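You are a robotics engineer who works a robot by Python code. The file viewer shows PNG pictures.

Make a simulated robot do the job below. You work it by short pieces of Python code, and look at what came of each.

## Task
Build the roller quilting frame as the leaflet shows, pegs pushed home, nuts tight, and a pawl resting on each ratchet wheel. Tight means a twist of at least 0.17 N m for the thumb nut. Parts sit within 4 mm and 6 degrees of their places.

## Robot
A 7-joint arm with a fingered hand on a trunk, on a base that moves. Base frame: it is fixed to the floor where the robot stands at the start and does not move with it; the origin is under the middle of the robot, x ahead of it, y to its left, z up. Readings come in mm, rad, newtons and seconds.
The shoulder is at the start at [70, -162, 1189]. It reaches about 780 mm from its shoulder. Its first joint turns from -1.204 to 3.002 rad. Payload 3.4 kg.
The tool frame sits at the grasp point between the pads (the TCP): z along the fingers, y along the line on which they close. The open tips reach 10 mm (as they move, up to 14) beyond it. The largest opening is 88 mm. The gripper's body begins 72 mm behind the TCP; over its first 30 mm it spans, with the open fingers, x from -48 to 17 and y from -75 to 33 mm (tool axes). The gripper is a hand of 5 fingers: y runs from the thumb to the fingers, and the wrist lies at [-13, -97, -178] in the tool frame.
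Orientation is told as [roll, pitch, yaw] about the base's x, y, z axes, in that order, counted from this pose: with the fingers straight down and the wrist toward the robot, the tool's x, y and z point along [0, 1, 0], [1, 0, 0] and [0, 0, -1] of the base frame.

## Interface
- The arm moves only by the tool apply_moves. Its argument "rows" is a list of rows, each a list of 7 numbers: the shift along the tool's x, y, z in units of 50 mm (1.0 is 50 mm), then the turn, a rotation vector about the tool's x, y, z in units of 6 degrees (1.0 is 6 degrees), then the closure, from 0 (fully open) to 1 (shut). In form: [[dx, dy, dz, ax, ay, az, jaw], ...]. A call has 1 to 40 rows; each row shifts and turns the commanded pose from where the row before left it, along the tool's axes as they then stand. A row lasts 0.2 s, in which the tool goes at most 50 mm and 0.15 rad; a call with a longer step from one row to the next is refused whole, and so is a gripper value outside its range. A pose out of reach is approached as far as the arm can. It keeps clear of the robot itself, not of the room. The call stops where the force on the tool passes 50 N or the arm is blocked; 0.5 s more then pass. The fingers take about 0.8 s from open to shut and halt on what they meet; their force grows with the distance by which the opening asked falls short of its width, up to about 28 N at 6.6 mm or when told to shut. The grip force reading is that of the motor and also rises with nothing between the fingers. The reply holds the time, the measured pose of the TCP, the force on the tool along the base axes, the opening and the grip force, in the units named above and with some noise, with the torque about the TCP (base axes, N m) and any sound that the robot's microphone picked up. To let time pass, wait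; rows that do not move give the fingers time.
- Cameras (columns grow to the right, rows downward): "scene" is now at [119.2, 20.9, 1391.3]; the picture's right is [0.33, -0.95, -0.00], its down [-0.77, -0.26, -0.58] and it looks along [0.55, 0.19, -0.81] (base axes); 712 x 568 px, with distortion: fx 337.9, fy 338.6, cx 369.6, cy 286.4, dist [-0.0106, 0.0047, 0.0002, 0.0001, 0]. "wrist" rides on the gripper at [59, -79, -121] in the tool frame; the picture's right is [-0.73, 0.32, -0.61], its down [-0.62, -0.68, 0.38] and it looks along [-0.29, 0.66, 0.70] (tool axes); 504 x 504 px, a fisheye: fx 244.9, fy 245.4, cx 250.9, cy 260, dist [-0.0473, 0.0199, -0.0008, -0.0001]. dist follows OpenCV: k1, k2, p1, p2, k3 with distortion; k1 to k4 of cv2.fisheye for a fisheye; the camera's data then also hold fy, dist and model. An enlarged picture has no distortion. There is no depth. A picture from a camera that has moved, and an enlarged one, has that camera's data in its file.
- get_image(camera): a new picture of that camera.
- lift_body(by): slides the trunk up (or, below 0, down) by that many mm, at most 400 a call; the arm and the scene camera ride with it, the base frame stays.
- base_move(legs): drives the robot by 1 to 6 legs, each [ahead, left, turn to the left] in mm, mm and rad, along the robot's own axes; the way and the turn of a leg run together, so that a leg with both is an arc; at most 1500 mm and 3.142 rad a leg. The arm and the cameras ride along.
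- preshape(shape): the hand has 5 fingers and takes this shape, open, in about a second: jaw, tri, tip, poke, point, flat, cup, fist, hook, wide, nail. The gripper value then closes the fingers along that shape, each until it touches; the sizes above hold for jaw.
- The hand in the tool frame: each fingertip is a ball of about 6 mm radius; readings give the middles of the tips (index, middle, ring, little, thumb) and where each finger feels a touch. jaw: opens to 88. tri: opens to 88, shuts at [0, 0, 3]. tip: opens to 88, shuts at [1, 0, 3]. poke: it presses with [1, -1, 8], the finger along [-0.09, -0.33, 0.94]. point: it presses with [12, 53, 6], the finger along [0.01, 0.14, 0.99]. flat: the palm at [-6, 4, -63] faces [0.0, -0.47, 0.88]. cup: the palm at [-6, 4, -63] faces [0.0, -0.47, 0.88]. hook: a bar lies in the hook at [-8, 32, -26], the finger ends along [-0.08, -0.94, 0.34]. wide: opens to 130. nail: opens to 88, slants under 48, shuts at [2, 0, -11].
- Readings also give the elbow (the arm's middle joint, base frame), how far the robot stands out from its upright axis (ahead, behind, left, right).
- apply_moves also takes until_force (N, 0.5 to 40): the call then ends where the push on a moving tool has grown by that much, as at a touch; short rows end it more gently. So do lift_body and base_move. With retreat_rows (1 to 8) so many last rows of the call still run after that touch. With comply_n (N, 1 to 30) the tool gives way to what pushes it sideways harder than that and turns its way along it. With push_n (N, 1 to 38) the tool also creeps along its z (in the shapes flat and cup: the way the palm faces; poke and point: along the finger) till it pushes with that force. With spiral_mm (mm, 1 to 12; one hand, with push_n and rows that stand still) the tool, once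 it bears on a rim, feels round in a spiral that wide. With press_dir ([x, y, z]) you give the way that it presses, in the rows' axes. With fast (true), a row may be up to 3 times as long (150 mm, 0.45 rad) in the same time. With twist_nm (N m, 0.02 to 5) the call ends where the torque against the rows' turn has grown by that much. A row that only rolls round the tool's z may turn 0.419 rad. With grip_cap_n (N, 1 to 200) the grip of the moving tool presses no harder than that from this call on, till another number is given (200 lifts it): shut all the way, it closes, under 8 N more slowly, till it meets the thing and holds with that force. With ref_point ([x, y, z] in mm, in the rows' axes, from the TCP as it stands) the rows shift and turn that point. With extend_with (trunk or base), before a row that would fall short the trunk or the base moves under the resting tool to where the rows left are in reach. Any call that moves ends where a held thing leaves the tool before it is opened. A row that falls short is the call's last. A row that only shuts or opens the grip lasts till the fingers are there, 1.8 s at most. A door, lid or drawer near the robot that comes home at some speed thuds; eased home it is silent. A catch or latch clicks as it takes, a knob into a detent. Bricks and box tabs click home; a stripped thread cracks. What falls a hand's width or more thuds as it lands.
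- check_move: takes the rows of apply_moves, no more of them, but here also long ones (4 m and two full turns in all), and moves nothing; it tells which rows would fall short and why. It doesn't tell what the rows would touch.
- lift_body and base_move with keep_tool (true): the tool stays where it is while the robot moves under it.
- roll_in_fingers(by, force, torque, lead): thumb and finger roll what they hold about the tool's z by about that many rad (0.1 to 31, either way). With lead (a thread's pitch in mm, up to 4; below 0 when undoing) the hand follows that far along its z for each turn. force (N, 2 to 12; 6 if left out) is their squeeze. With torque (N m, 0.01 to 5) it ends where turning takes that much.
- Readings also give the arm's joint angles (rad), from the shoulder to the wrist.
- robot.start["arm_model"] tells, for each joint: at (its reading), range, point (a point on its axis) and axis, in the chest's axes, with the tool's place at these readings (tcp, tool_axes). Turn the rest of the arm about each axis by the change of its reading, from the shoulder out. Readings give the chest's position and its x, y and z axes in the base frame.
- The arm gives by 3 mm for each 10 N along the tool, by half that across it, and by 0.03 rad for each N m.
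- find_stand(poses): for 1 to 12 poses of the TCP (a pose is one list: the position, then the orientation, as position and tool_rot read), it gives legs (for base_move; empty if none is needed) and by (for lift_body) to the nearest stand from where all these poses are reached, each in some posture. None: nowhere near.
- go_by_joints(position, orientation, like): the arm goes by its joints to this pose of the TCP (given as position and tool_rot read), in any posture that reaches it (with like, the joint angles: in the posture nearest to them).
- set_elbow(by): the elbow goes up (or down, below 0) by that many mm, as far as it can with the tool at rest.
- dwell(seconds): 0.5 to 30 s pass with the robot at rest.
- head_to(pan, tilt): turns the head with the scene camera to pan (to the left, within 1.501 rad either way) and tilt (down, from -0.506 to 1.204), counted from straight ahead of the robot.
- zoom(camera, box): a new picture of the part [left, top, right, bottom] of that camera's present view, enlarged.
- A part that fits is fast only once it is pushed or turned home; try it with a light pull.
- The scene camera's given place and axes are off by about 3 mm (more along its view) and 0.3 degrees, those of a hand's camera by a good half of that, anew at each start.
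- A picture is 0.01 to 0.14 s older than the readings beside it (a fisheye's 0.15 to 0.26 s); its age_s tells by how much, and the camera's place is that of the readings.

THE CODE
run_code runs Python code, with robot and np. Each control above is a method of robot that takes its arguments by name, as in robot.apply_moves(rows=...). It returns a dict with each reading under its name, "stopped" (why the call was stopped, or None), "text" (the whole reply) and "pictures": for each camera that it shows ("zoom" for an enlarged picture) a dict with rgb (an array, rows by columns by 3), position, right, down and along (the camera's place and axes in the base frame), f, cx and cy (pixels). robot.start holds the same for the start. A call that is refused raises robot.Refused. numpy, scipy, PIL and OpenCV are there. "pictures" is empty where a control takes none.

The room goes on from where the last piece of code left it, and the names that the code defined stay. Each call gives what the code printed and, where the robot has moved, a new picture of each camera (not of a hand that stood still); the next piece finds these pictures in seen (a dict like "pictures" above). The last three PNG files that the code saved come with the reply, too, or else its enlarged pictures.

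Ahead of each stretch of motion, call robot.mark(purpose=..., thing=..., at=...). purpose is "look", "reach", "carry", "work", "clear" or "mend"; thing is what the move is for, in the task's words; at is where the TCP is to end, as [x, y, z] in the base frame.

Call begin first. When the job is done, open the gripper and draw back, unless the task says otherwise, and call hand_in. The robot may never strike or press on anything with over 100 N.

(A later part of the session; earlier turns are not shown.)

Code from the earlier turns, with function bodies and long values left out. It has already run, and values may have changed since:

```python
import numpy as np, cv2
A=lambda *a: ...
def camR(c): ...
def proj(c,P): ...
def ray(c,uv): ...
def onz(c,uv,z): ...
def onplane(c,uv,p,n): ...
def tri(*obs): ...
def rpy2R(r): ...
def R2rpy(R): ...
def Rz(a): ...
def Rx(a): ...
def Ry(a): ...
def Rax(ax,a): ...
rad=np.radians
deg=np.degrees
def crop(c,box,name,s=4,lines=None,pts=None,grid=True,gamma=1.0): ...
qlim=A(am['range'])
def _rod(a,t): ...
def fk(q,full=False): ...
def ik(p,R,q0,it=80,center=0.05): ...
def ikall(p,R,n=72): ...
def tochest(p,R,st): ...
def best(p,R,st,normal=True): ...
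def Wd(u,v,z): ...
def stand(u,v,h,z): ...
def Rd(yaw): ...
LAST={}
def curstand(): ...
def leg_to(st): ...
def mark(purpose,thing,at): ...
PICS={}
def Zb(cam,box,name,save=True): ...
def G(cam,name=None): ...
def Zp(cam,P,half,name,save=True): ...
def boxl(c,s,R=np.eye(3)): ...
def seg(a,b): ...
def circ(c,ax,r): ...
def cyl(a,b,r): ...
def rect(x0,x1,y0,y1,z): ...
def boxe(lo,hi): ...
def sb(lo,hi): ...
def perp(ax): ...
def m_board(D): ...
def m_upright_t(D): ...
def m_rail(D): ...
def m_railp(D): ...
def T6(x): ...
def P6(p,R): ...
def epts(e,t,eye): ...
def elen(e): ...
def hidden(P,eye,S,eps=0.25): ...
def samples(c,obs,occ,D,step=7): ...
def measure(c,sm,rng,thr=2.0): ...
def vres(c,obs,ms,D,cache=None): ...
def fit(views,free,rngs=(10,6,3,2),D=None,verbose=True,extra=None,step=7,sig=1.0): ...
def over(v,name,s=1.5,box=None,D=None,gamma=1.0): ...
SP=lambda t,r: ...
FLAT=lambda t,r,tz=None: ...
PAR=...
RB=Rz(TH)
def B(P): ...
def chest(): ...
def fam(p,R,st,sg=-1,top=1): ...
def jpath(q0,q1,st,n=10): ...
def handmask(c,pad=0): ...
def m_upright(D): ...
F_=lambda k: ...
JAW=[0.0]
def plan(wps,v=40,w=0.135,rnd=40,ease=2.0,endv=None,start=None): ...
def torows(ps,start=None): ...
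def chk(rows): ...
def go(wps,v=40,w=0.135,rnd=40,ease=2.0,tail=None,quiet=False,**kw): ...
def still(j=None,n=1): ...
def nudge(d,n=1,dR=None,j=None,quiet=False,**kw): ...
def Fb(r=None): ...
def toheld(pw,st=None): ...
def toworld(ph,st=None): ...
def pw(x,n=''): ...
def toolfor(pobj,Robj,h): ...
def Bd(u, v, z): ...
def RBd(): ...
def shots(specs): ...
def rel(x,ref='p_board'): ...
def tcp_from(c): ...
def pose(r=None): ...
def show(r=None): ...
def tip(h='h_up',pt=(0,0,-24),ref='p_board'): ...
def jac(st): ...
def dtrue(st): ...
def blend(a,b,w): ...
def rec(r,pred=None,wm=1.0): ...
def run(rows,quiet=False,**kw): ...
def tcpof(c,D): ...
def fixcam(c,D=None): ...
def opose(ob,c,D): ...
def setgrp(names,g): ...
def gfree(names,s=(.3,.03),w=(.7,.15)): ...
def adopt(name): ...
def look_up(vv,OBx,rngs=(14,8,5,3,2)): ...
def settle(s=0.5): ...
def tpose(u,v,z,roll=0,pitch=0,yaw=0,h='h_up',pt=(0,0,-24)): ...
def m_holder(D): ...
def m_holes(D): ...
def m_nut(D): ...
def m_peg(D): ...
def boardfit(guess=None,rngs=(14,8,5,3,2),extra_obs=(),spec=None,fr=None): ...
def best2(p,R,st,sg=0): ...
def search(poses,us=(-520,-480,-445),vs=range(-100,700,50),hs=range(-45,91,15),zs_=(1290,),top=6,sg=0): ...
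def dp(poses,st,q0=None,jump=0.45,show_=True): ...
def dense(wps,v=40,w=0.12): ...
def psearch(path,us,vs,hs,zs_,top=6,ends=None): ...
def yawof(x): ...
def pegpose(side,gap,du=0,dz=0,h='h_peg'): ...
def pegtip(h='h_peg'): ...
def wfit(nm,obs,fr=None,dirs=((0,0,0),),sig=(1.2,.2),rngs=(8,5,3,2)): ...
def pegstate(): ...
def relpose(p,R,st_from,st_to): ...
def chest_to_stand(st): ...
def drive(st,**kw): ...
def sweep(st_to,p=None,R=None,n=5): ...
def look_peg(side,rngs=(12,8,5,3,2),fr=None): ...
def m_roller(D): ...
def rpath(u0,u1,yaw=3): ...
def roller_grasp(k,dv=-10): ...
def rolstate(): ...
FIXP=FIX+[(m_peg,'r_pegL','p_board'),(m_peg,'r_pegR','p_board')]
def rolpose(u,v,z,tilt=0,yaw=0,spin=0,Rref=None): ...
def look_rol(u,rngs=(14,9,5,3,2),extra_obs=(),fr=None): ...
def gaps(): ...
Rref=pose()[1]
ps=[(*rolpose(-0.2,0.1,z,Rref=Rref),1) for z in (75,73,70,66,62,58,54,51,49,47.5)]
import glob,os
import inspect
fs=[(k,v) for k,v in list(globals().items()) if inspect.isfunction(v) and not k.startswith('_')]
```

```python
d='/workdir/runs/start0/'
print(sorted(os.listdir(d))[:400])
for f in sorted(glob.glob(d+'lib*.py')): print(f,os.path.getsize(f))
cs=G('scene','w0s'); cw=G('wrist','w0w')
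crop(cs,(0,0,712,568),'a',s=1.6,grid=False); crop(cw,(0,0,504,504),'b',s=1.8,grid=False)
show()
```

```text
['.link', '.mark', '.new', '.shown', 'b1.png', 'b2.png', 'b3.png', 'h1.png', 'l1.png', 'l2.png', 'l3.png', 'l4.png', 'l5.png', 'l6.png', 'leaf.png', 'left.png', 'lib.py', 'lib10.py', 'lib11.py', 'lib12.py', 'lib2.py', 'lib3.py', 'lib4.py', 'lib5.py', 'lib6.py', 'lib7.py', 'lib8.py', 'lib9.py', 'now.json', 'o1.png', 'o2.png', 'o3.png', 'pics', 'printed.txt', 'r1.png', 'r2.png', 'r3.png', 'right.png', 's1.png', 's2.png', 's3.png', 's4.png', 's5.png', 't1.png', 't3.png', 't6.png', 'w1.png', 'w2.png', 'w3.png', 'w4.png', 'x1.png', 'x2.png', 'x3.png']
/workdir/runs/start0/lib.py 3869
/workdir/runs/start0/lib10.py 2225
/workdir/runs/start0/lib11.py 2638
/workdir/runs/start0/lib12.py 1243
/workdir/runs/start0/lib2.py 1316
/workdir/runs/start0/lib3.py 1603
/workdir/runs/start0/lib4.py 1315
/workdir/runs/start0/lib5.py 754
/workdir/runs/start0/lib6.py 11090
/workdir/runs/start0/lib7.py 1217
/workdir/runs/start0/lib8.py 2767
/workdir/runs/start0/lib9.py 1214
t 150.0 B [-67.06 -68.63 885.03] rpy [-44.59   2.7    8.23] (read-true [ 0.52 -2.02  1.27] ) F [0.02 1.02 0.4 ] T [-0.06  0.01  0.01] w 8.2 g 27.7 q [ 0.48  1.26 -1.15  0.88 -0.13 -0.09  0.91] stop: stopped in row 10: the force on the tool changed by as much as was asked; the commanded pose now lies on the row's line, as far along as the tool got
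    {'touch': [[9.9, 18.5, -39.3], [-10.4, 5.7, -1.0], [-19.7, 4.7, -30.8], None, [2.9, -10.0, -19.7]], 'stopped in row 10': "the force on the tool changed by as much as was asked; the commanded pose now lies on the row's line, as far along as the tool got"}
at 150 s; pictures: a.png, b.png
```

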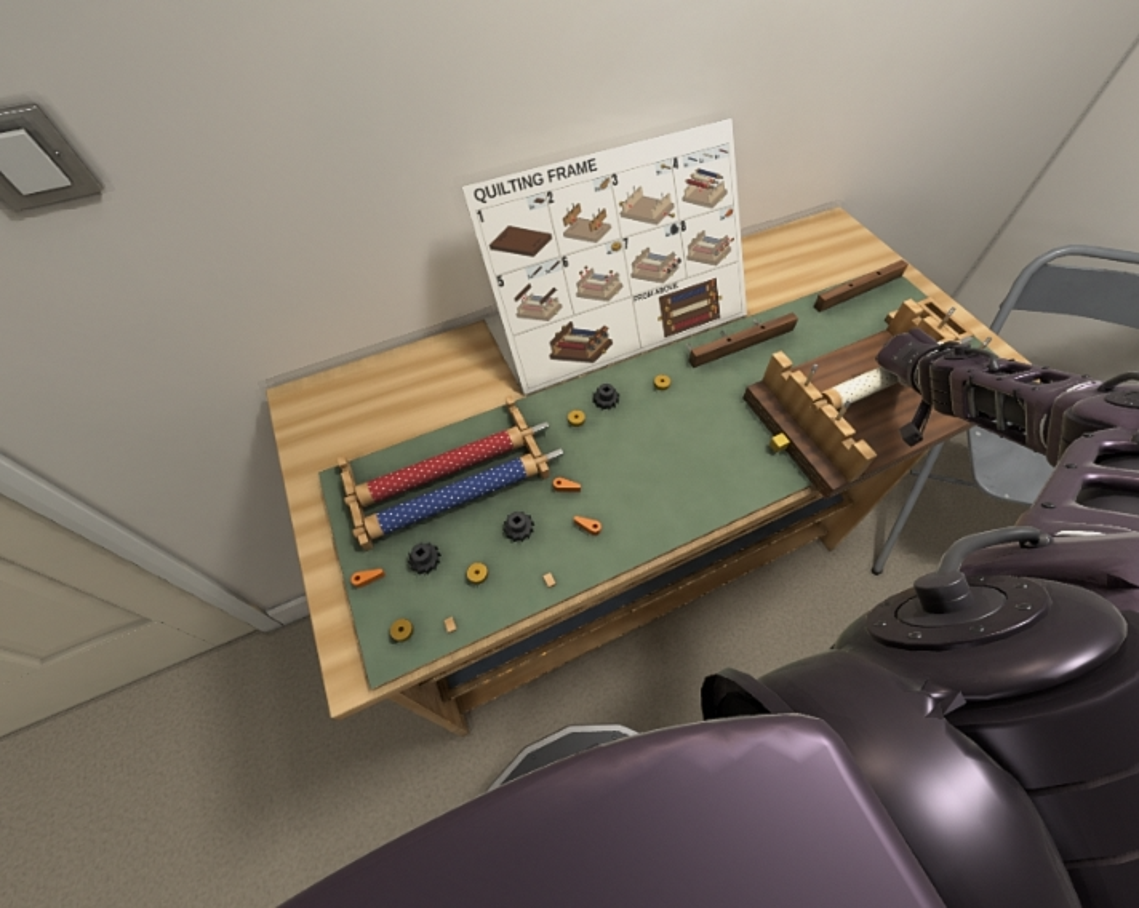

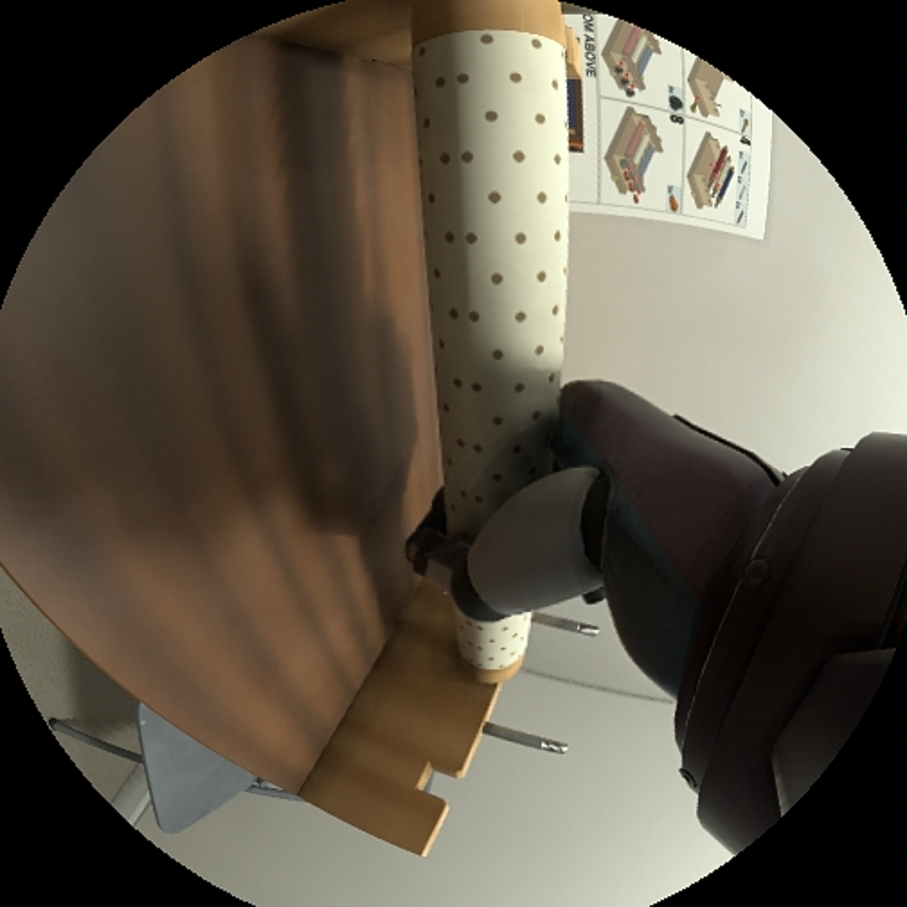

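```python
p,R=pose()
a=Zp('scene',Bd(0,0,40),110,'x1')
b=Zp('scene',Wd(20,-200,840),59,'x2')
print(LAST['fingertips'])
for t in LAST['fingertips']: print(RBd().T@(p+R@A(t)-Bd(0,0,0)))
print(rolstate()); print(RBd().T@R)
print(LAST)
```

```text
[[5.3, 3.5, 1.4], [-8.1, 6.2, 1.9], [-21.5, -2.7, -55.6], [-30.6, -5.9, -58.1], [5.0, -2.6, -0.2]]
[  2.69 -42.4   25.72]
[  6.95 -51.86  34.64]
[ -3.13 -22.02  85.36]
[ -5.37 -27.04  93.67]
[ -3.41 -42.2   27.36]
('mid', array([-0.2 ,  0.15, 50.17]), 'L', array([ -0.47, 116.15,  50.02]), 'R', array([   0.08, -115.85,   50.31]), 'rpy', array([-1.15, -0.07,  0.14]))
[[-0.12  0.99  0.05]
 [ 0.7   0.12 -0.7 ]
 [-0.7  -0.05 -0.71]]
{'stopped': "stopped in row 10: the force on the tool changed by as much as was asked; the commanded pose now lies on the row's line, as far along as the tool got", 'text': "time: 150.0\nposition: [544.3, -2.5, 886.3]\ntool_rot: [-0.778, 0.049, 0.356]\nwrist_force: [-0.2, 1.0, 0.4]\nwrist_torque: [-0.06, 0.0, 0.01]\nwidth: 8.2\ngrip_force: 27.7\nshape: tri\nfingertips: [[5.3, 3.5, 1.4], [-8.1, 6.2, 1.9], [-21.5, -2.7, -55.6], [-30.6, -5.9, -58.1], [5.0, -2.6, -0.2]]\ntouch: [[9.9, 18.5, -39.3], [-10.4, 5.7, -1.0], [-19.7, 4.7, -30.8], -, [2.9, -10.0, -19.7]]\njoint angles: [0.482, 1.257, -1.154, 0.881, -0.134, -0.091, 0.911]\nelbow: [228.0, 168.1, 1185.1]\njoints allow a turn about the tool's z of: [1.745, 0.0]\ntrunk travel left (down, up): [-773.0, 167.0]\nrobot x, y, heading: [6.3, 578.0, 0.197]\nstands out: [450.0, 261.0, 261.0, 695.0]\nchest position: [6.2, 575.9, 1288.0]\nchest axes: [[0.9793, 0.2024, -0.0001], [-0.2024, 0.9793, 0.0027], [0.0007, -0.0027, 1.0]]\nhead pan, tilt: [-0.421, 1.002]\nstopped in row 10: the force on the tool changed by as much as was asked; the commanded pose now lies on the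 row's line, as far along as the tool got", 'time': 150.0, 'position': [544.3, -2.5, 886.3], 'tool_rot': [-0.778, 0.049, 0.356], 'wrist_force': [-0.2, 1.0, 0.4], 'wrist_torque': [-0.06, 0.0, 0.01], 'width': 8.2, 'grip_force': 27.7, 'shape': 'tri', 'fingertips': [[5.3, 3.5, 1.4], [-8.1, 6.2, 1.9], [-21.5, -2.7, -55.6], [-30.6, -5.9, -58.1], [5.0, -2.6, -0.2]], 'touch': [[9.9, 18.5, -39.3], [-10.4, 5.7, -1.0], [-19.7, 4.7, -30.8], None, [2.9, -10.0, -19.7]], 'joint angles': [0.482, 1.257, -1.154, 0.881, -0.134, -0.091, 0.911], 'elbow': [228.0, 168.1, 1185.1], "joints allow a turn about the tool's z of": [1.745, 0.0], 'trunk travel left (down, up)': [-773.0, 167.0], 'robot x, y, heading': [6.3, 578.0, 0.197], 'stands out': [450.0, 261.0, 261.0, 695.0], 'chest position': [6.2, 575.9, 1288.0], 'chest axes': [[0.9793, 0.2024, -0.0001], [-0.2024, 0.9793, 0.0027], [0.0007, -0.0027, 1.0]], 'head pan, tilt': [-0.421, 1.002], 'stopped in row 10': "the force on the tool changed by as much as was asked; the commanded pose now lies on the row's line, as far along as the tool got", 'true': (array([543.37,  -0.64, 885.03]), array([[-0.28,  0.94,  0.21],
       [ 0.66,  0.35, -0.67],
       [-0.7 , -0.05, -0.71]]))}
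at 150 s; pictures: x1.png, x2.png
```

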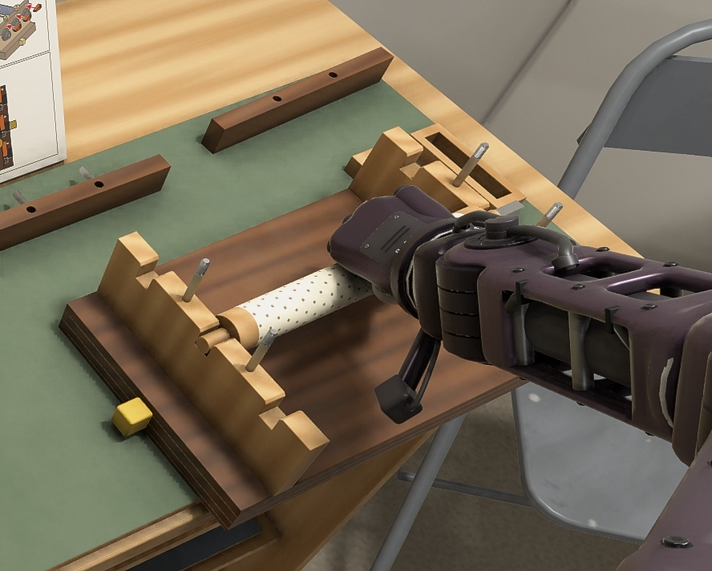

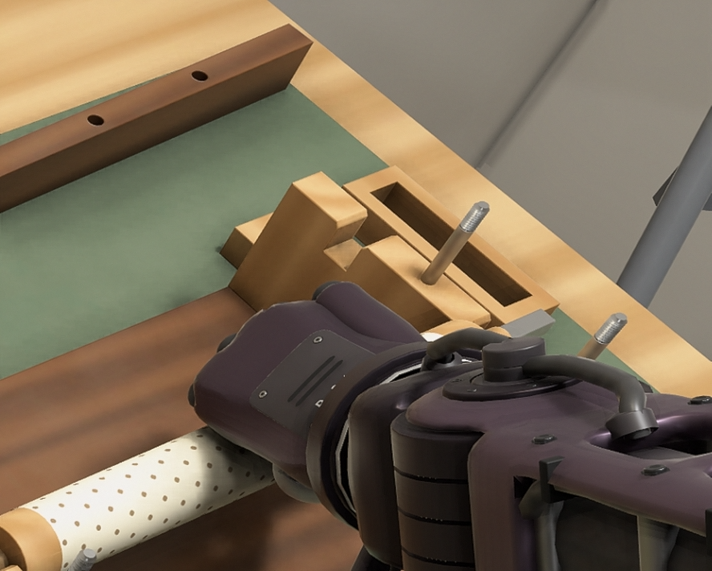

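```python
print(qlim)
a=Zp('scene',Wd(-35,537,836),30,'x1')
b=Zp('scene',Wd(-40,455,832),40,'x2')
c=Zb('scene',[310,180,470,250],'x3')
```

```text
[[-1.15  2.97]
 [-0.4   2.57]
 [-2.57  2.57]
 [ 0.03  2.51]
 [-2.86  2.86]
 [-1.41  1.41]
 [-3.    3.  ]]
at 150 s; pictures: x1.png, x2.png, x3.png
```

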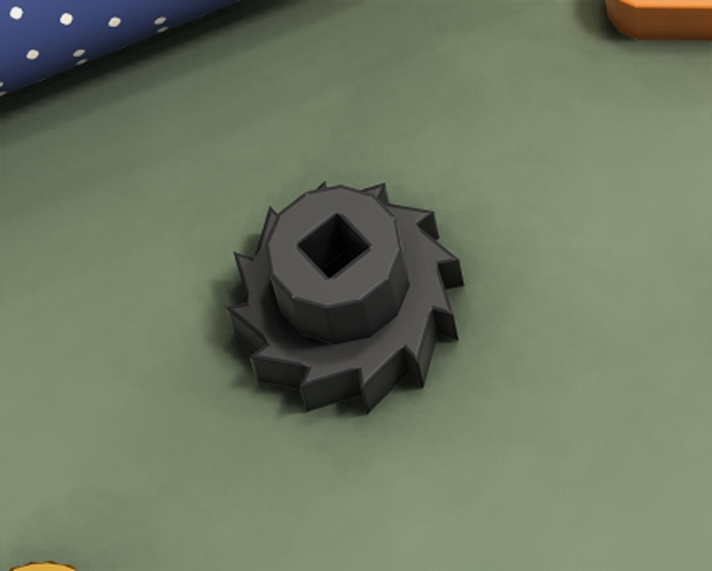

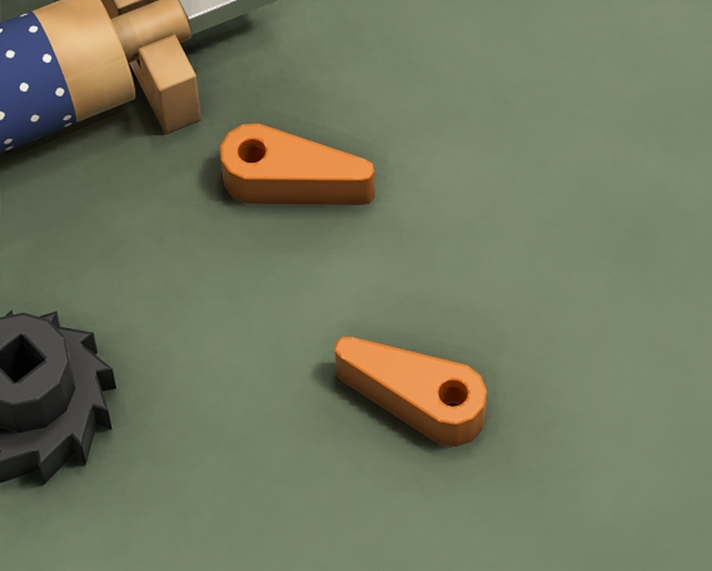

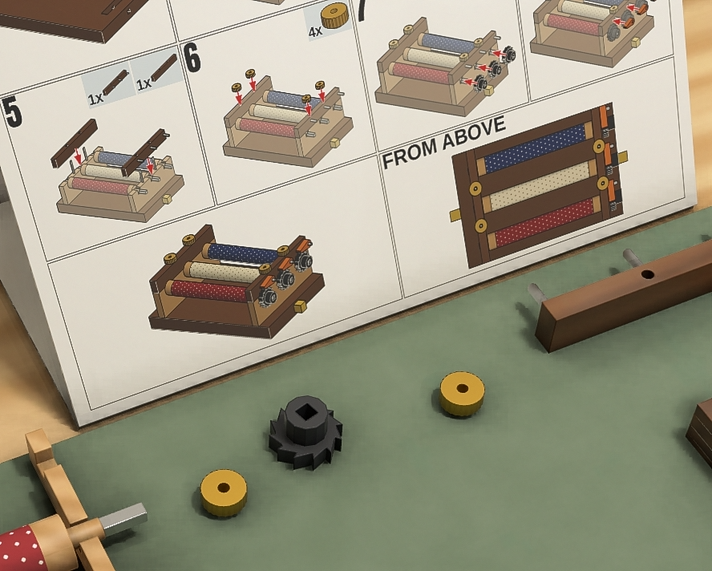

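```python
def Rh(phi=0,tilt=0,yaw=0):
    """tool z = +v (horizontal); phi=0: tool y down (wrist above); phi>0 turns about +v"""
    z=A(0,1,0); y=A(0,0,-1); x=np.cross(y,z)
    return RB@Rz(rad(yaw))@Rx(rad(-tilt))@Ry(rad(phi))@np.c_[x,y,z]
print(RB.T@Rh(0)@A(-13,-97,-178),RB.T@Rh(-45)@A(-13,-97,-178), RB.T@Rh(0)@A(59,-79,-121))
U,V=-30,20
for phi in (-90,-60,-30,0,30):
    print('phi',phi)
    ps=[(Wd(U+k*66,V-150,904.4),Rh(phi)) for k in(-1,0,1)]
    search(ps,us=(-520,-480,-445),vs=range(-300,400,50),hs=range(-30,91,15),zs_=(1150,1290),top=4)
```

```text
[ -13. -178.   97.] [ -77.78 -178.     59.4 ] [  59. -121.   79.]
phi -90
   (0.91, (-520, -300, 30, 1290), [0.93, 0.95, 0.91])
   (0.91, (-520, -250, 30, 1290), [0.93, 0.97, 0.91])
   (0.9, (-480, -200, 15, 1290), [0.9, 0.97, 0.9])
   (0.89, (-480, -300, 30, 1290), [0.89, 0.95, 0.94])
phi -60
   (0.82, (-520, -250, 15, 1290), [0.82, 1.04, 0.98])
   (0.8, (-480, -200, 0, 1290), [0.8, 0.97, 0.85])
   (0.8, (-480, -100, 0, 1290), [0.8, 0.91, 0.81])
   (0.79, (-520, -200, 15, 1290), [0.79, 1.0, 0.94])
phi -30
   (0.84, (-520, -150, 0, 1290), [0.85, 1.02, 0.84])
   (0.8, (-520, -300, 15, 1290), [0.8, 0.88, 0.87])
   (0.77, (-520, -100, 0, 1290), [0.86, 0.93, 0.77])
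   (0.76, (-520, -200, 0, 1290), [0.86, 0.92, 0.76])
phi 0
   (0.82, (-520, -250, 15, 1290), [0.84, 0.98, 0.82])
   (0.79, (-520, -300, 15, 1290), [0.9, 0.94, 0.79])
   (0.77, (-520, -200, 15, 1290), [0.81, 0.95, 0.77])
   (0.77, (-480, -300, 15, 1290), [0.77, 1.0, 0.9])
phi 30
   (0.7, (-480, -300, 45, 1290), [0.7, 0.93, 0.7])
   (0.69, (-445, -300, 30, 1290), [0.69, 0.92, 0.76])
   (0.65, (-480, -300, 60, 1290), [0.65, 0.87, 0.68])
   (0.65, (-445, -300, 15, 1290), [0.84, 0.85, 0.65])
at 150 s; pictures: none, as the robot has not moved
```

```python
import time
def bestany(opts,st): 
    return max(best2(p,R,st)[0] for p,R in opts)
def search2(groups,us=(-480,-445),vs=range(-100,700,100),hs=range(-45,61,15),zs_=(1200,1290),top=3):
    out=[]
    for z in zs_:
      for u in us:
        for v in vs:
          for h in hs:
            st=stand(u,v,h,z); ms=[]
            for g in groups:
                m=bestany(g,st); ms.append(round(float(m),2))
                if m<0.05: break
            if min(ms)>0.05: out.append((min(ms),(u,v,h,z),ms))
    out.sort(key=lambda t:-t[0])
    for t in out[:top]: print('  ',t)
    return out
t0=time.time()
for U,V in ((-30,20),(-36,86)):
    print('frame',U,V)
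    print(' rollers'); search2([[(Wd(U+66,V-10,908),Rd(0))],[(Wd(39,589,848),Rd(0))],[(Wd(U-66,V-10,908),Rd(0))],[(Wd(91,589,848),Rd(0))]],vs=range(400,700,50),hs=range(-45,31,15))
    print(time.time()-t0)
```

```text
frame -30 20
 rollers
   (0.42, (-480, 550, 0, 1290), [0.51, 0.42, 0.87, 0.49])
   (0.37, (-480, 550, 0, 1200), [0.73, 0.37, 0.54, 0.44])
   (0.37, (-480, 400, 15, 1290), [0.98, 0.37, 0.41, 0.37])
0.40337252616882324
frame -36 86
 rollers
   (0.42, (-480, 550, 0, 1290), [0.98, 0.42, 0.69, 0.49])
   (0.42, (-480, 600, 0, 1290), [0.74, 0.42, 0.74, 0.54])
   (0.41, (-445, 600, -15, 1290), [0.77, 0.42, 1.02, 0.41])
1.0048763751983643
at 150 s; pictures: none, as the robot has not moved
```

```python
t0=time.time()
anyyaw=lambda u,v,z:[(Wd(u,v,z),Rd(y)) for y in range(-30,151,30)]
for U,V in ((-30,20),(-36,86),(-36,150)):
    print('frame',U,V)
    for w,k in (((114,337),1),((-35,537),0),((-28,662),-1)):
        print(' wheel',w); search2([[(Wd(U+k*66,V-150,904.4),Rh(phi)) for phi in (-90,-60,-30,0)],anyyaw(*w,846)],vs=range(-100,600,50),hs=range(-30,91,15),zs_=(1290,),top=2)
    print(time.time()-t0)
```

```text
frame -30 20
 wheel (114, 337)
   (0.5, (-445, 50, 30, 1290), [0.5, 0.61])
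   (0.46, (-480, 0, 45, 1290), [0.46, 0.6])
 wheel (-35, 537)
   (0.23, (-480, 50, 60, 1290), [0.23, 0.76])
   (0.23, (-445, 50, 45, 1290), [0.31, 0.23])
 wheel (-28, 662)
2.1294751167297363
frame -36 86
 wheel (114, 337)
   (0.61, (-445, 50, 30, 1290), [0.71, 0.61])
   (0.59, (-480, 0, 45, 1290), [0.59, 0.6])
 wheel (-35, 537)
   (0.36, (-480, 150, 30, 1290), [0.43, 0.36])
   (0.36, (-445, 150, 30, 1290), [0.36, 0.39])
 wheel (-28, 662)
   (0.15, (-445, 250, 30, 1290), [0.15, 0.25])
   (0.13, (-480, 250, 30, 1290), [0.13, 0.13])
5.132935047149658
frame -36 150
 wheel (114, 337)
   (0.79, (-445, 0, 45, 1290), [0.79, 0.8])
   (0.74, (-445, 100, 30, 1290), [0.74, 0.81])
 wheel (-35, 537)
   (0.46, (-480, 200, 30, 1290), [0.46, 0.57])
   (0.45, (-480, 100, 45, 1290), [0.45, 0.55])
 wheel (-28, 662)
   (0.24, (-480, 200, 45, 1290), [0.24, 0.37])
   (0.24, (-445, 250, 30, 1290), [0.24, 0.25])
8.919025659561157
at 150 s; pictures: none, as the robot has not moved
```

```python
U,V=-36,20
print('rail1 0 -> -90'); search2([[(Wd(U,V-125,932),Rd(-90))],[(Wd(123.5,72,845),Rd(0))]],vs=range(-100,600,50),hs=range(-75,31,15),zs_=(1200,1290,1400),top=4)
print('rail1 180 -> 90'); search2([[(Wd(123.5,72,845),Rd(180))],[(Wd(U,V-125,932),Rd(90))]],vs=range(-400,200,50),hs=range(0,121,15),zs_=(1200,1290,1400),top=4)
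print('rail2 4 -> 90'); search2([[(Wd(149,-189,845),Rd(4))],[(Wd(U,V+125,932),Rd(90))]],vs=range(-300,300,50),hs=range(-30,91,15),zs_=(1200,1290,1400),top=4)
```

```text
rail1 0 -> -90
   (0.73, (-480, 450, 15, 1200), [0.73, 0.95])
   (0.72, (-445, 450, 15, 1200), [0.72, 0.95])
   (0.72, (-445, 550, 0, 1200), [0.72, 0.73])
   (0.71, (-480, 500, 15, 1200), [0.71, 0.93])
rail1 180 -> 90
rail2 4 -> 90
   (1.0, (-480, -150, 60, 1400), [1.0, 1.03])
   (0.95, (-480, -150, 45, 1400), [0.95, 0.98])
   (0.93, (-480, -100, 45, 1400), [0.93, 0.97])
   (0.93, (-445, -100, 45, 1400), [0.93, 0.94])
at 150 s; pictures: none, as the robot has not moved
```

```python
p,R=pose(); dv=RB@A(33,39,0)
rows=torows(plan([(p+dv,R,1)],v=6))
print(len(rows),chk(rows))
mark('mend','board',p+dv)
r=run(rows,until_force=22)
```

```text
11 every row is in reach
fingertips at the last pose, as now bent (base frame): [[571.0, 47.0, 882.0], [577.0, 39.0, 890.0], [560.0, 66.0, 941.0], [560.0, 60.0, 950.0], [565.0, 46.0, 884.0]]
t 152.7 B [-36.41 -35.44 886.75] rpy [-44.35   2.41   8.22] (read-true [ 0.11  0.1  -0.45] ) F [-5.32 -6.63  0.1 ] T [ 0.16 -0.14  0.18] w 8.6 g 28.1 q [ 0.64  1.25 -1.33  1.    0.   -0.23  0.83] stop: None
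    {'touch': [[8.5, 17.6, -38.2], [-10.6, 5.9, -0.7], [-19.1, 3.7, -31.1], None, [2.1, -11.0, -19.0]]}
at 153 s; pictures: scene, wrist
```

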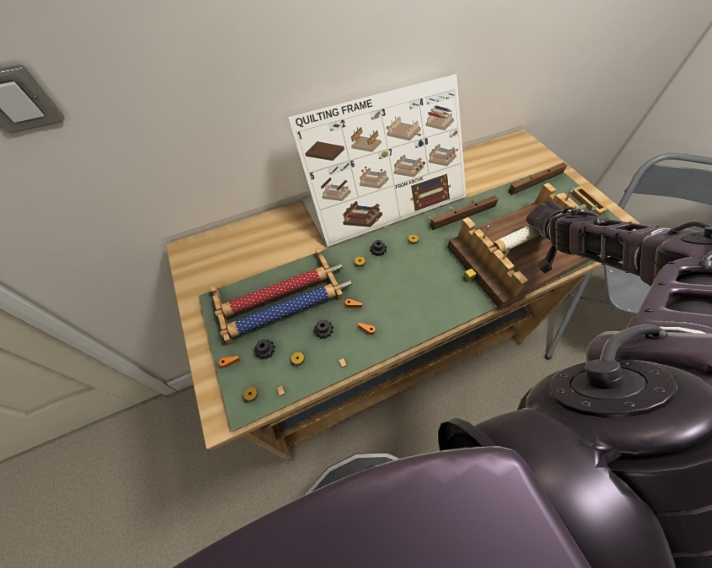

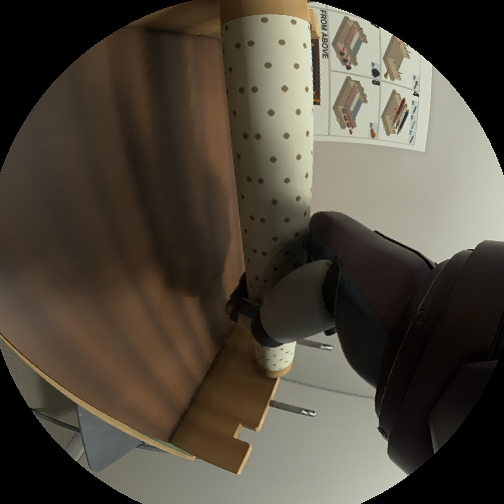

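```python
PAR['p_board'][:3]+=RB@A(30.5,33,0)
nm=shots([('scene',Bd(0,100,20),70),('scene',Bd(0,-125,40),59),('wrist',None,0)])
Vv=[(PICS[k],FIXP,[(m_roller,'h_rol','held')]) for k in nm[:2]]
fit(Vv,{'p_board':FLAT(5,3,0.2),**gfree(nm[:2])},rngs=(20,14,8,5,3,2))
over(Vv[0],'o1',s=1.3); over(Vv[1],'o2',s=1.3)
print(rolstate())
```

```text
p_board [-39.15   7.75 854.32] rpy [0.  0.  3.8] +- [0.56 0.54 0.19] [0.   0.   0.06]
g_48s [0.   0.01 0.24] [-0.03 -0.03  0.  ] +- [0.3  0.3  0.28] [0.03 0.03 0.03]
n,med [(326, 0.58), (141, 0.71)]
('mid', array([ 1.66,  2.31, 52.22]), 'L', array([  6.05, 118.22,  52.62]), 'R', array([  -2.74, -113.61,   51.81]), 'rpy', array([-1.41,  0.2 , -2.17]))
at 153 s; pictures: o1.png, o2.png
```

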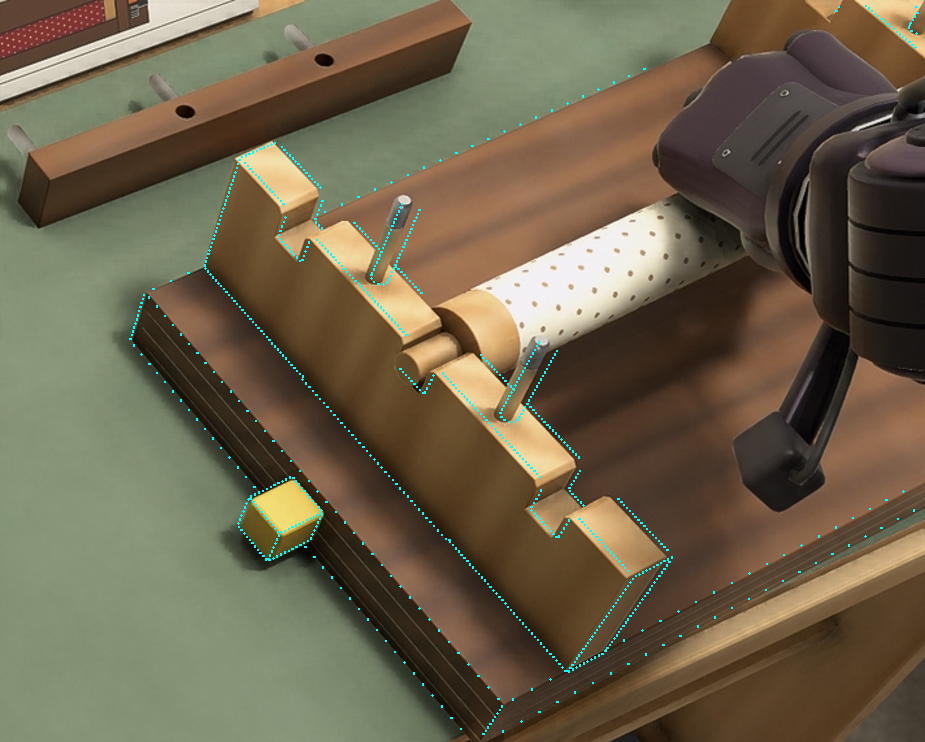

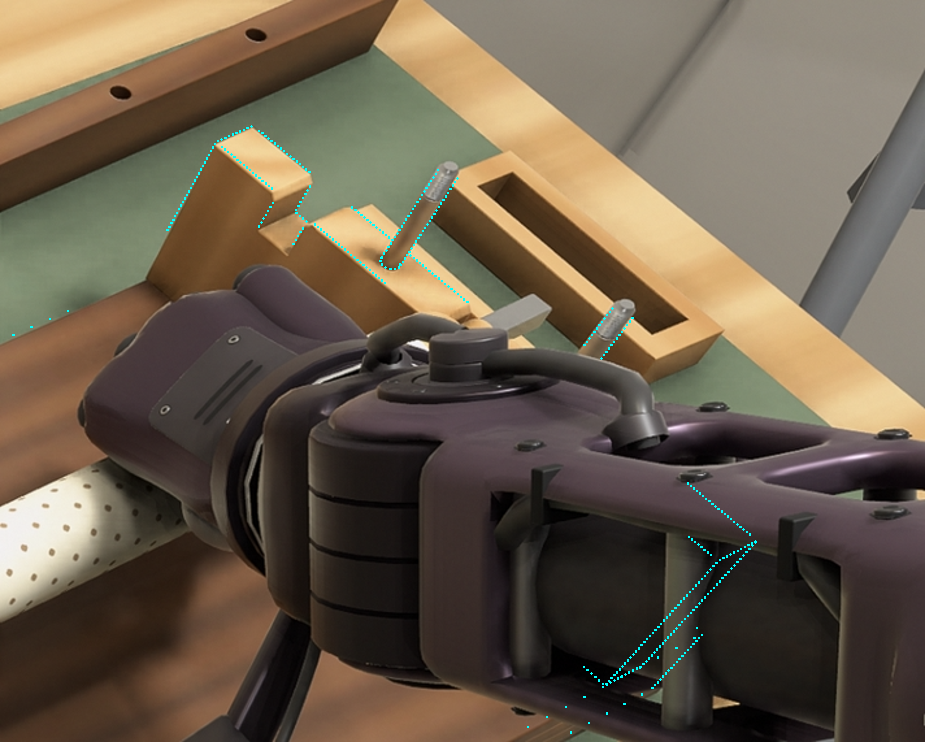

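```python
seen_t=set()
for k,c in PICS.items():
    st=c.get('st',{})
    t=st.get('time',0)
    if t>115 and t not in seen_t:
        seen_t.add(t); p,R=pose(st); print(k,t,B(p),deg(R2rpy(RB.T@R)),'w',st['width'],'g',st['grip_force'],'F',st['wrist_force'],'T',st['wrist_torque'],'\n    tips',st['fingertips'],'\n    touch',st.get('touch'))
print(os.listdir(d+'pics')[-10:], len(os.listdir(d+'pics')))
```

```text
s38_0 116.3 [-38.41 322.64 847.25] [   0.05   -0.14 -179.85] w 10.2 g 20.3 F [0.8, -0.1, -0.7] T [0.0, -0.02, -0.03] 
    tips [[0.7, 10.5, 2.4], [-6.4, -2.0, -49.1], [-21.0, -4.4, -55.7], [-31.4, -4.7, -59.3], [0.9, -14.0, 1.6]] 
    touch [[1.0, 8.8, 2.8], None, None, None, [1.0, -10.0, 2.3]]
s39_0 122.5 [-37.35 257.41 846.07] [  -0.34   -1.3  -178.87] w 10.2 g 20.2 F [-2.8, 6.1, -0.4] T [-0.01, 0.0, -0.06] 
    tips [[-0.3, 10.4, 3.6], [-6.4, -2.0, -49.1], [-21.0, -4.4, -55.7], [-31.4, -4.7, -59.3], [-0.1, -13.8, 0.8]] 
    touch [[1.0, 7.8, 2.4], None, None, None, [-0.5, -9.9, 2.2]]
s40_0 126.8 [-33.65 330.62 946.89] [  0.07  -0.01 134.97] w 35.4 g 0.0 F [-0.3, -0.5, -0.1] T [0.01, 0.02, 0.03] 
    tips [[-0.5, 24.3, 3.6], [-7.1, -3.0, -40.2], [-20.9, -5.6, -45.8], [-29.8, -7.0, -52.0], [-0.5, -25.4, 2.0]] 
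    touch None
s41_0 130.8 [-91.29 275.5  946.93] [ 0.09 -0.05 73.88] w 85.4 g 0.0 F [0.1, 0.9, -0.1] T [-0.02, 0.02, 0.03] 
    tips [[7.0, 48.7, 1.3], [-8.2, 45.7, 2.7], [-20.9, -5.6, -45.8], [-29.8, -7.0, -52.0], [-0.3, -50.1, 1.5]] 
    touch None
s42_0 133.9 [144.57 590.63 890.12] [-0.    0.01  3.07] w 35.6 g 0.1 F [-0.3, -0.4, -0.4] T [0.0, 0.03, 0.0] 
    tips [[6.6, 23.6, 4.1], [-7.1, 24.0, 3.3], [-21.0, -6.0, -46.6], [-31.2, -7.4, -52.1], [-0.3, -25.0, 3.2]] 
    touch None
s43_0 141.8 [-38.7   78.87 934.33] [-0.22 -0.02 -0.25] w 7.9 g 28.1 F [-1.5, 0.1, -0.9] T [-0.04, -0.02, 0.01] 
    tips [[6.8, 3.6, 1.6], [-8.1, 6.2, 1.9], [-21.5, -2.7, -55.6], [-30.6, -5.9, -58.1], [6.4, -1.7, -1.1]] 
    touch [[10.5, 18.4, -40.9], [-9.7, 6.0, 0.1], [-18.6, 6.3, -30.0], None, [2.5, -10.4, -19.5]]
x1 150.0 [-67.06 -68.63 885.03] [-44.59   2.7    8.23] w 8.2 g 27.7 F [-0.2, 1.0, 0.4] T [-0.06, 0.0, 0.01] 
    tips [[5.3, 3.5, 1.4], [-8.1, 6.2, 1.9], [-21.5, -2.7, -55.6], [-30.6, -5.9, -58.1], [5.0, -2.6, -0.2]] 
    touch [[9.9, 18.5, -39.3], [-10.4, 5.7, -1.0], [-19.7, 4.7, -30.8], None, [2.9, -10.0, -19.7]]
s45_0 145.6 [-67.36 -69.07 954.79] [-45.49   2.46   7.69] w 8.3 g 28.3 F [-0.1, -0.9, -0.9] T [-0.05, 0.01, 0.0] 
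    tips [[5.3, 3.5, 1.4], [-8.1, 6.2, 1.9], [-21.5, -2.7, -55.6], [-30.6, -5.9, -58.1], [6.4, -1.7, -1.1]] 
    touch [[9.1, 19.2, -40.7], [-9.4, 6.4, -0.8], [-18.5, 4.7, -30.8], None, [3.1, -10.1, -19.9]]
s46_0 147.3 [-68.66 -70.2  912.87] [-45.53   2.49   8.09] w 8.3 g 28.0 F [-0.4, -1.3, -1.1] T [-0.05, -0.02, -0.01] 
    tips [[5.3, 3.5, 1.4], [-8.1, 6.2, 1.9], [-21.5, -2.7, -55.6], [-30.6, -5.9, -58.1], [6.4, -1.7, -1.1]] 
    touch [[8.5, 19.1, -39.8], [-10.3, 6.0, -0.6], [-19.3, 4.1, -30.8], None, [2.5, -10.5, -18.6]]
s48_0 152.7 [-36.41 -35.44 886.75] [-44.35   2.41   8.22] w 8.6 g 28.1 F [-3.8, -7.6, 0.1] T [0.19, -0.1, 0.18] 
    tips [[4.8, 2.7, -0.1], [-8.1, 6.2, 1.9], [-21.5, -2.7, -55.6], [-30.6, -5.9, -58.1], [4.3, -3.6, -0.8]] 
    touch [[8.5, 17.6, -38.2], [-10.6, 5.9, -0.7], [-19.1, 3.7, -31.1], None, [2.1, -11.0, -19.0]]
['329_wrist.png', '462_wrist.json', '244_wrist.png', '082_scene.json', '281_wrist.json', '092_scene.json', '389_scene.png', '035_wrist.png', '070_wrist.png', '238_wrist.json'] 1170
at 153 s; pictures: none, as the robot has not moved
```

```python
p,R=pose()
p1=p+RB@A(-2.5,-3,-1)
Rm=blend((p,R),(p,Rd(2)),0.25)[1]
p2=p1+A(0,0,98)
rows=torows(plan([(p1,R,0.3)],v=3,ease=0))
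st=(p1,R); JAW0=JAW[0]; JAW[0]=0.3
rows+=torows(plan([(p1+A(0,0,45),R,0.3),(p2,Rm,0.3)],v=25,start=st),start=st); JAW[0]=JAW0
print(len(rows),chk(rows))
for r_ in rows: print(np.round(r_,2))
```

```text
10 every row is in reach
fingertips at the last pose, as now bent (base frame): [[568.0, 45.0, 981.0], [575.0, 34.0, 986.0], [561.0, 52.0, 1042.0], [562.0, 45.0, 1050.0], [563.0, 43.0, 982.0]]
[-0.01 -0.02  0.02 -0.   -0.    0.    0.77]
[-0.01 -0.02  0.02  0.    0.    0.    0.53]
[-0.01 -0.02  0.02  0.    0.    0.    0.3 ]
[-0.08 -0.   -0.08 -0.   -0.    0.    0.3 ]
[-0.22 -0.01 -0.23  0.    0.    0.    0.3 ]
[-0.31 -0.02 -0.32  0.    0.    0.    0.3 ]
[-0.31 -0.02 -0.32  0.    0.73  0.11  0.3 ]
[-0.22 -0.01 -0.27  0.    0.61  0.09  0.3 ]
[-0.13 -0.01 -0.17  0.    0.37  0.06  0.3 ]
[-0.04 -0.   -0.07  0.    0.14  0.02  0.3 ]
at 153 s; pictures: scene, wrist
```

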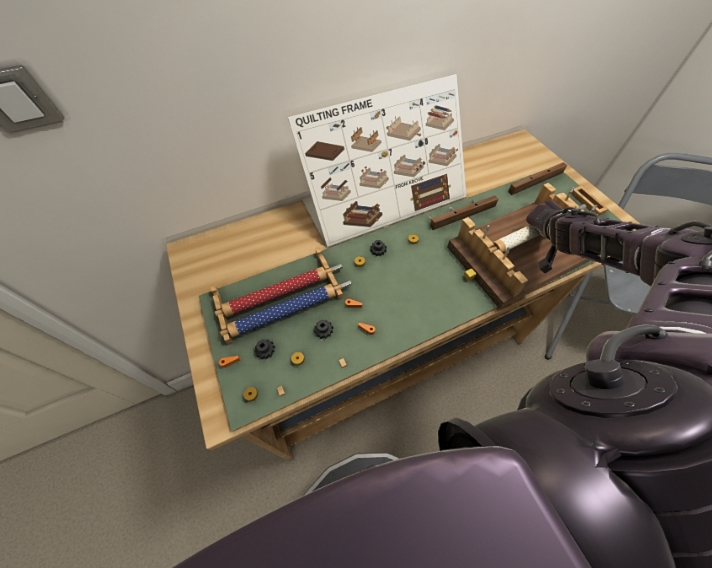

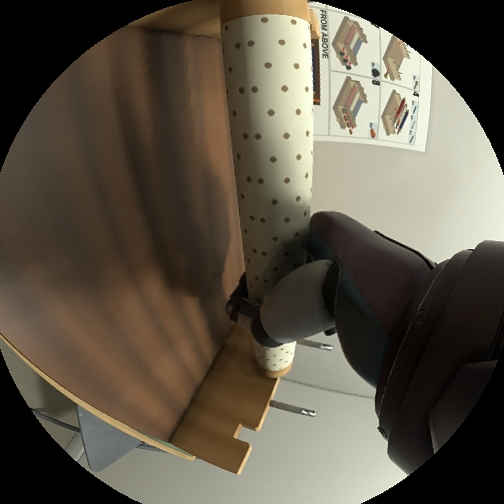

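```python
p,R=pose()
p1=p+RB@A(-2.5,-3,1.5)
mark('clear','cream roller',p1+A(0,0,95))
rows=torows(plan([(p1,R,0.3)],v=3,ease=0))+still(0.3,1)
r=run(rows)
print(LAST['fingertips'])
if LAST['width']>50 and np.linalg.norm(LAST['wrist_force'])<8:
    p,R=pose(); Rm=blend((p,R),(p,Rd(2)),0.25)[1]
    r=go([(p+A(0,0,45),R,0.3),(p+A(0,0,95),Rm,0.3)],v=25)
```

```text
t 154.0 B [-35.81 -33.43 889.37] rpy [-44.34   2.53   8.15] (read-true [-0.53 -0.16 -0.17] ) F [0.48 0.31 1.5 ] T [0.01 0.01 0.01] w 61.3 g 0.2 q [ 0.65  1.25 -1.33  1.01  0.01 -0.24  0.82] stop: None
    {'touch': [None, None, [-17.9, -0.2, -28.4], None, None]}
[[7.0, 34.9, 2.9], [-8.1, 37.1, 2.6], [-21.7, -6.1, -48.1], [-31.6, -6.7, -53.3], [-0.5, -38.4, 2.3]]
t 156.0 B [-35.73 -33.62 983.9 ] rpy [-33.44   1.56   6.93] (read-true [ 0.14  0.17 -1.4 ] ) F [-0.07 -0.8  -0.7 ] T [0.01 0.03 0.  ] w 60.5 g 0.0 q [ 1.19  1.47 -1.7   1.19  1.22 -0.31 -0.22] stop: None
at 156 s; pictures: scene, wrist
```

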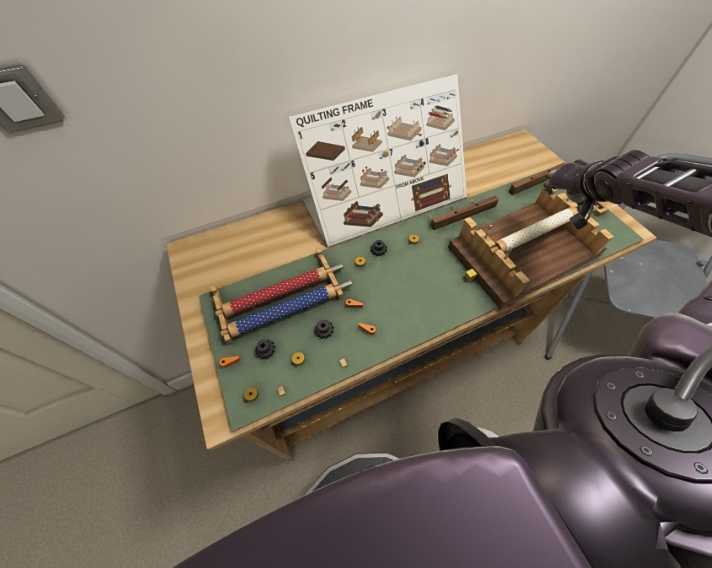

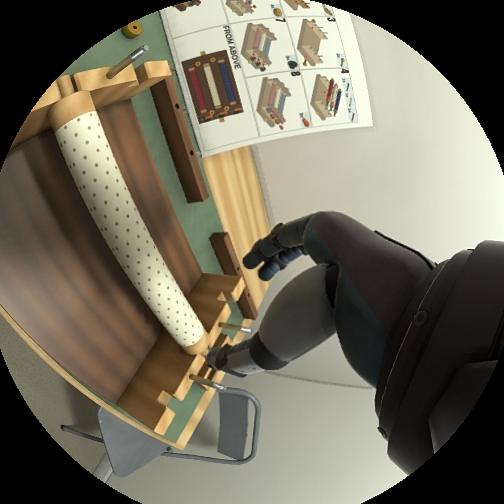

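```python
nm=shots([('scene',Bd(0,100,20),70),('scene',Bd(0,-125,20),62),('wrist',None,0),('wrist',Bd(0,-125,40),70)])
PAR['r_cream']=A(0,0,49.8,0,0,0)
FC=FIXP+[(m_roller,'r_cream','p_board')]
Vv=[(PICS[k],FC) for k in nm]
fit(Vv[:2],{'p_board':FLAT(3,2,0.2),**gfree(nm[:2])},rngs=(8,5,3,2))
wfit(nm,FC,dirs=[(0,0,0),(0,1.5,0),(0,-1.5,0)])
fit(Vv,{'p_board':FLAT(3,2,0.2),'r_cream':[.5,1.5,.5,0,rad(10),0],'r_upL':[.5,.5,.3,rad(1.5),rad(.3),rad(.3)],'r_upR':[.5,.5,.3,rad(1.5),rad(.3),rad(.3)],**gfree(nm)},rngs=(5,3,2))
for k in('r_cream','r_upL','r_upR'): print(k,PAR[k][:3],deg(PAR[k][3:]))
over(Vv[0],'o1',s=1.3); over((PICS[nm[1]],FC+[(m_holder,'p_hA'),(m_holder,'p_hB')]),'o2',s=1.3); over(Vv[3],'o3',s=1.3)
```

```text
p_board [-39.68   7.95 854.37] rpy [0.   0.   3.46] +- [0.52 0.46 0.19] [0.   0.   0.04]
g_49s [ 0.01 -0.   -0.11] [ 0.   -0.02  0.  ] +- [0.3  0.3  0.26] [0.02 0.03 0.03]
n,med [(563, 0.43), (280, 0.64)]
p_board [-40.46   7.85 854.51] rpy [0.   0.   3.51] +- [0.44 0.42 0.19] [0.   0.   0.05]
r_cream [ 0.87  1.1  50.29  0.    0.01  0.  ] +- [0.18 0.33 0.3  0.   0.17 0.  ]
r_upL [  0.15 125.36   0.35  -0.     0.     0.  ] +- [0.23 0.25 0.23 0.   0.   0.  ]
r_upR [   0.27 -124.73    0.1    -0.      0.     -0.  ] +- [0.18 0.24 0.21 0.   0.   0.  ]
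g_49s [-0.04  0.06  0.06] [-0.   -0.02 -0.01] +- [0.28 0.28 0.27] [0.02 0.02 0.03]
g_49w [ 0.27 -0.3  -2.06] [-0.13 -0.02  0.22] +- [0.44 0.46 0.27] [0.11 0.09 0.08]
n,med [(568, 0.19), (280, 0.22), (308, 0.35), (327, 0.24)]
r_cream [ 0.87  1.1  50.29] [0.   0.58 0.  ]
r_upL [  0.15 125.36   0.35] [-0.08  0.06  0.01]
r_upR [   0.27 -124.73    0.1 ] [-0.06  0.01 -0.  ]
at 156 s; pictures: o1.png, o2.png, o3.png
```

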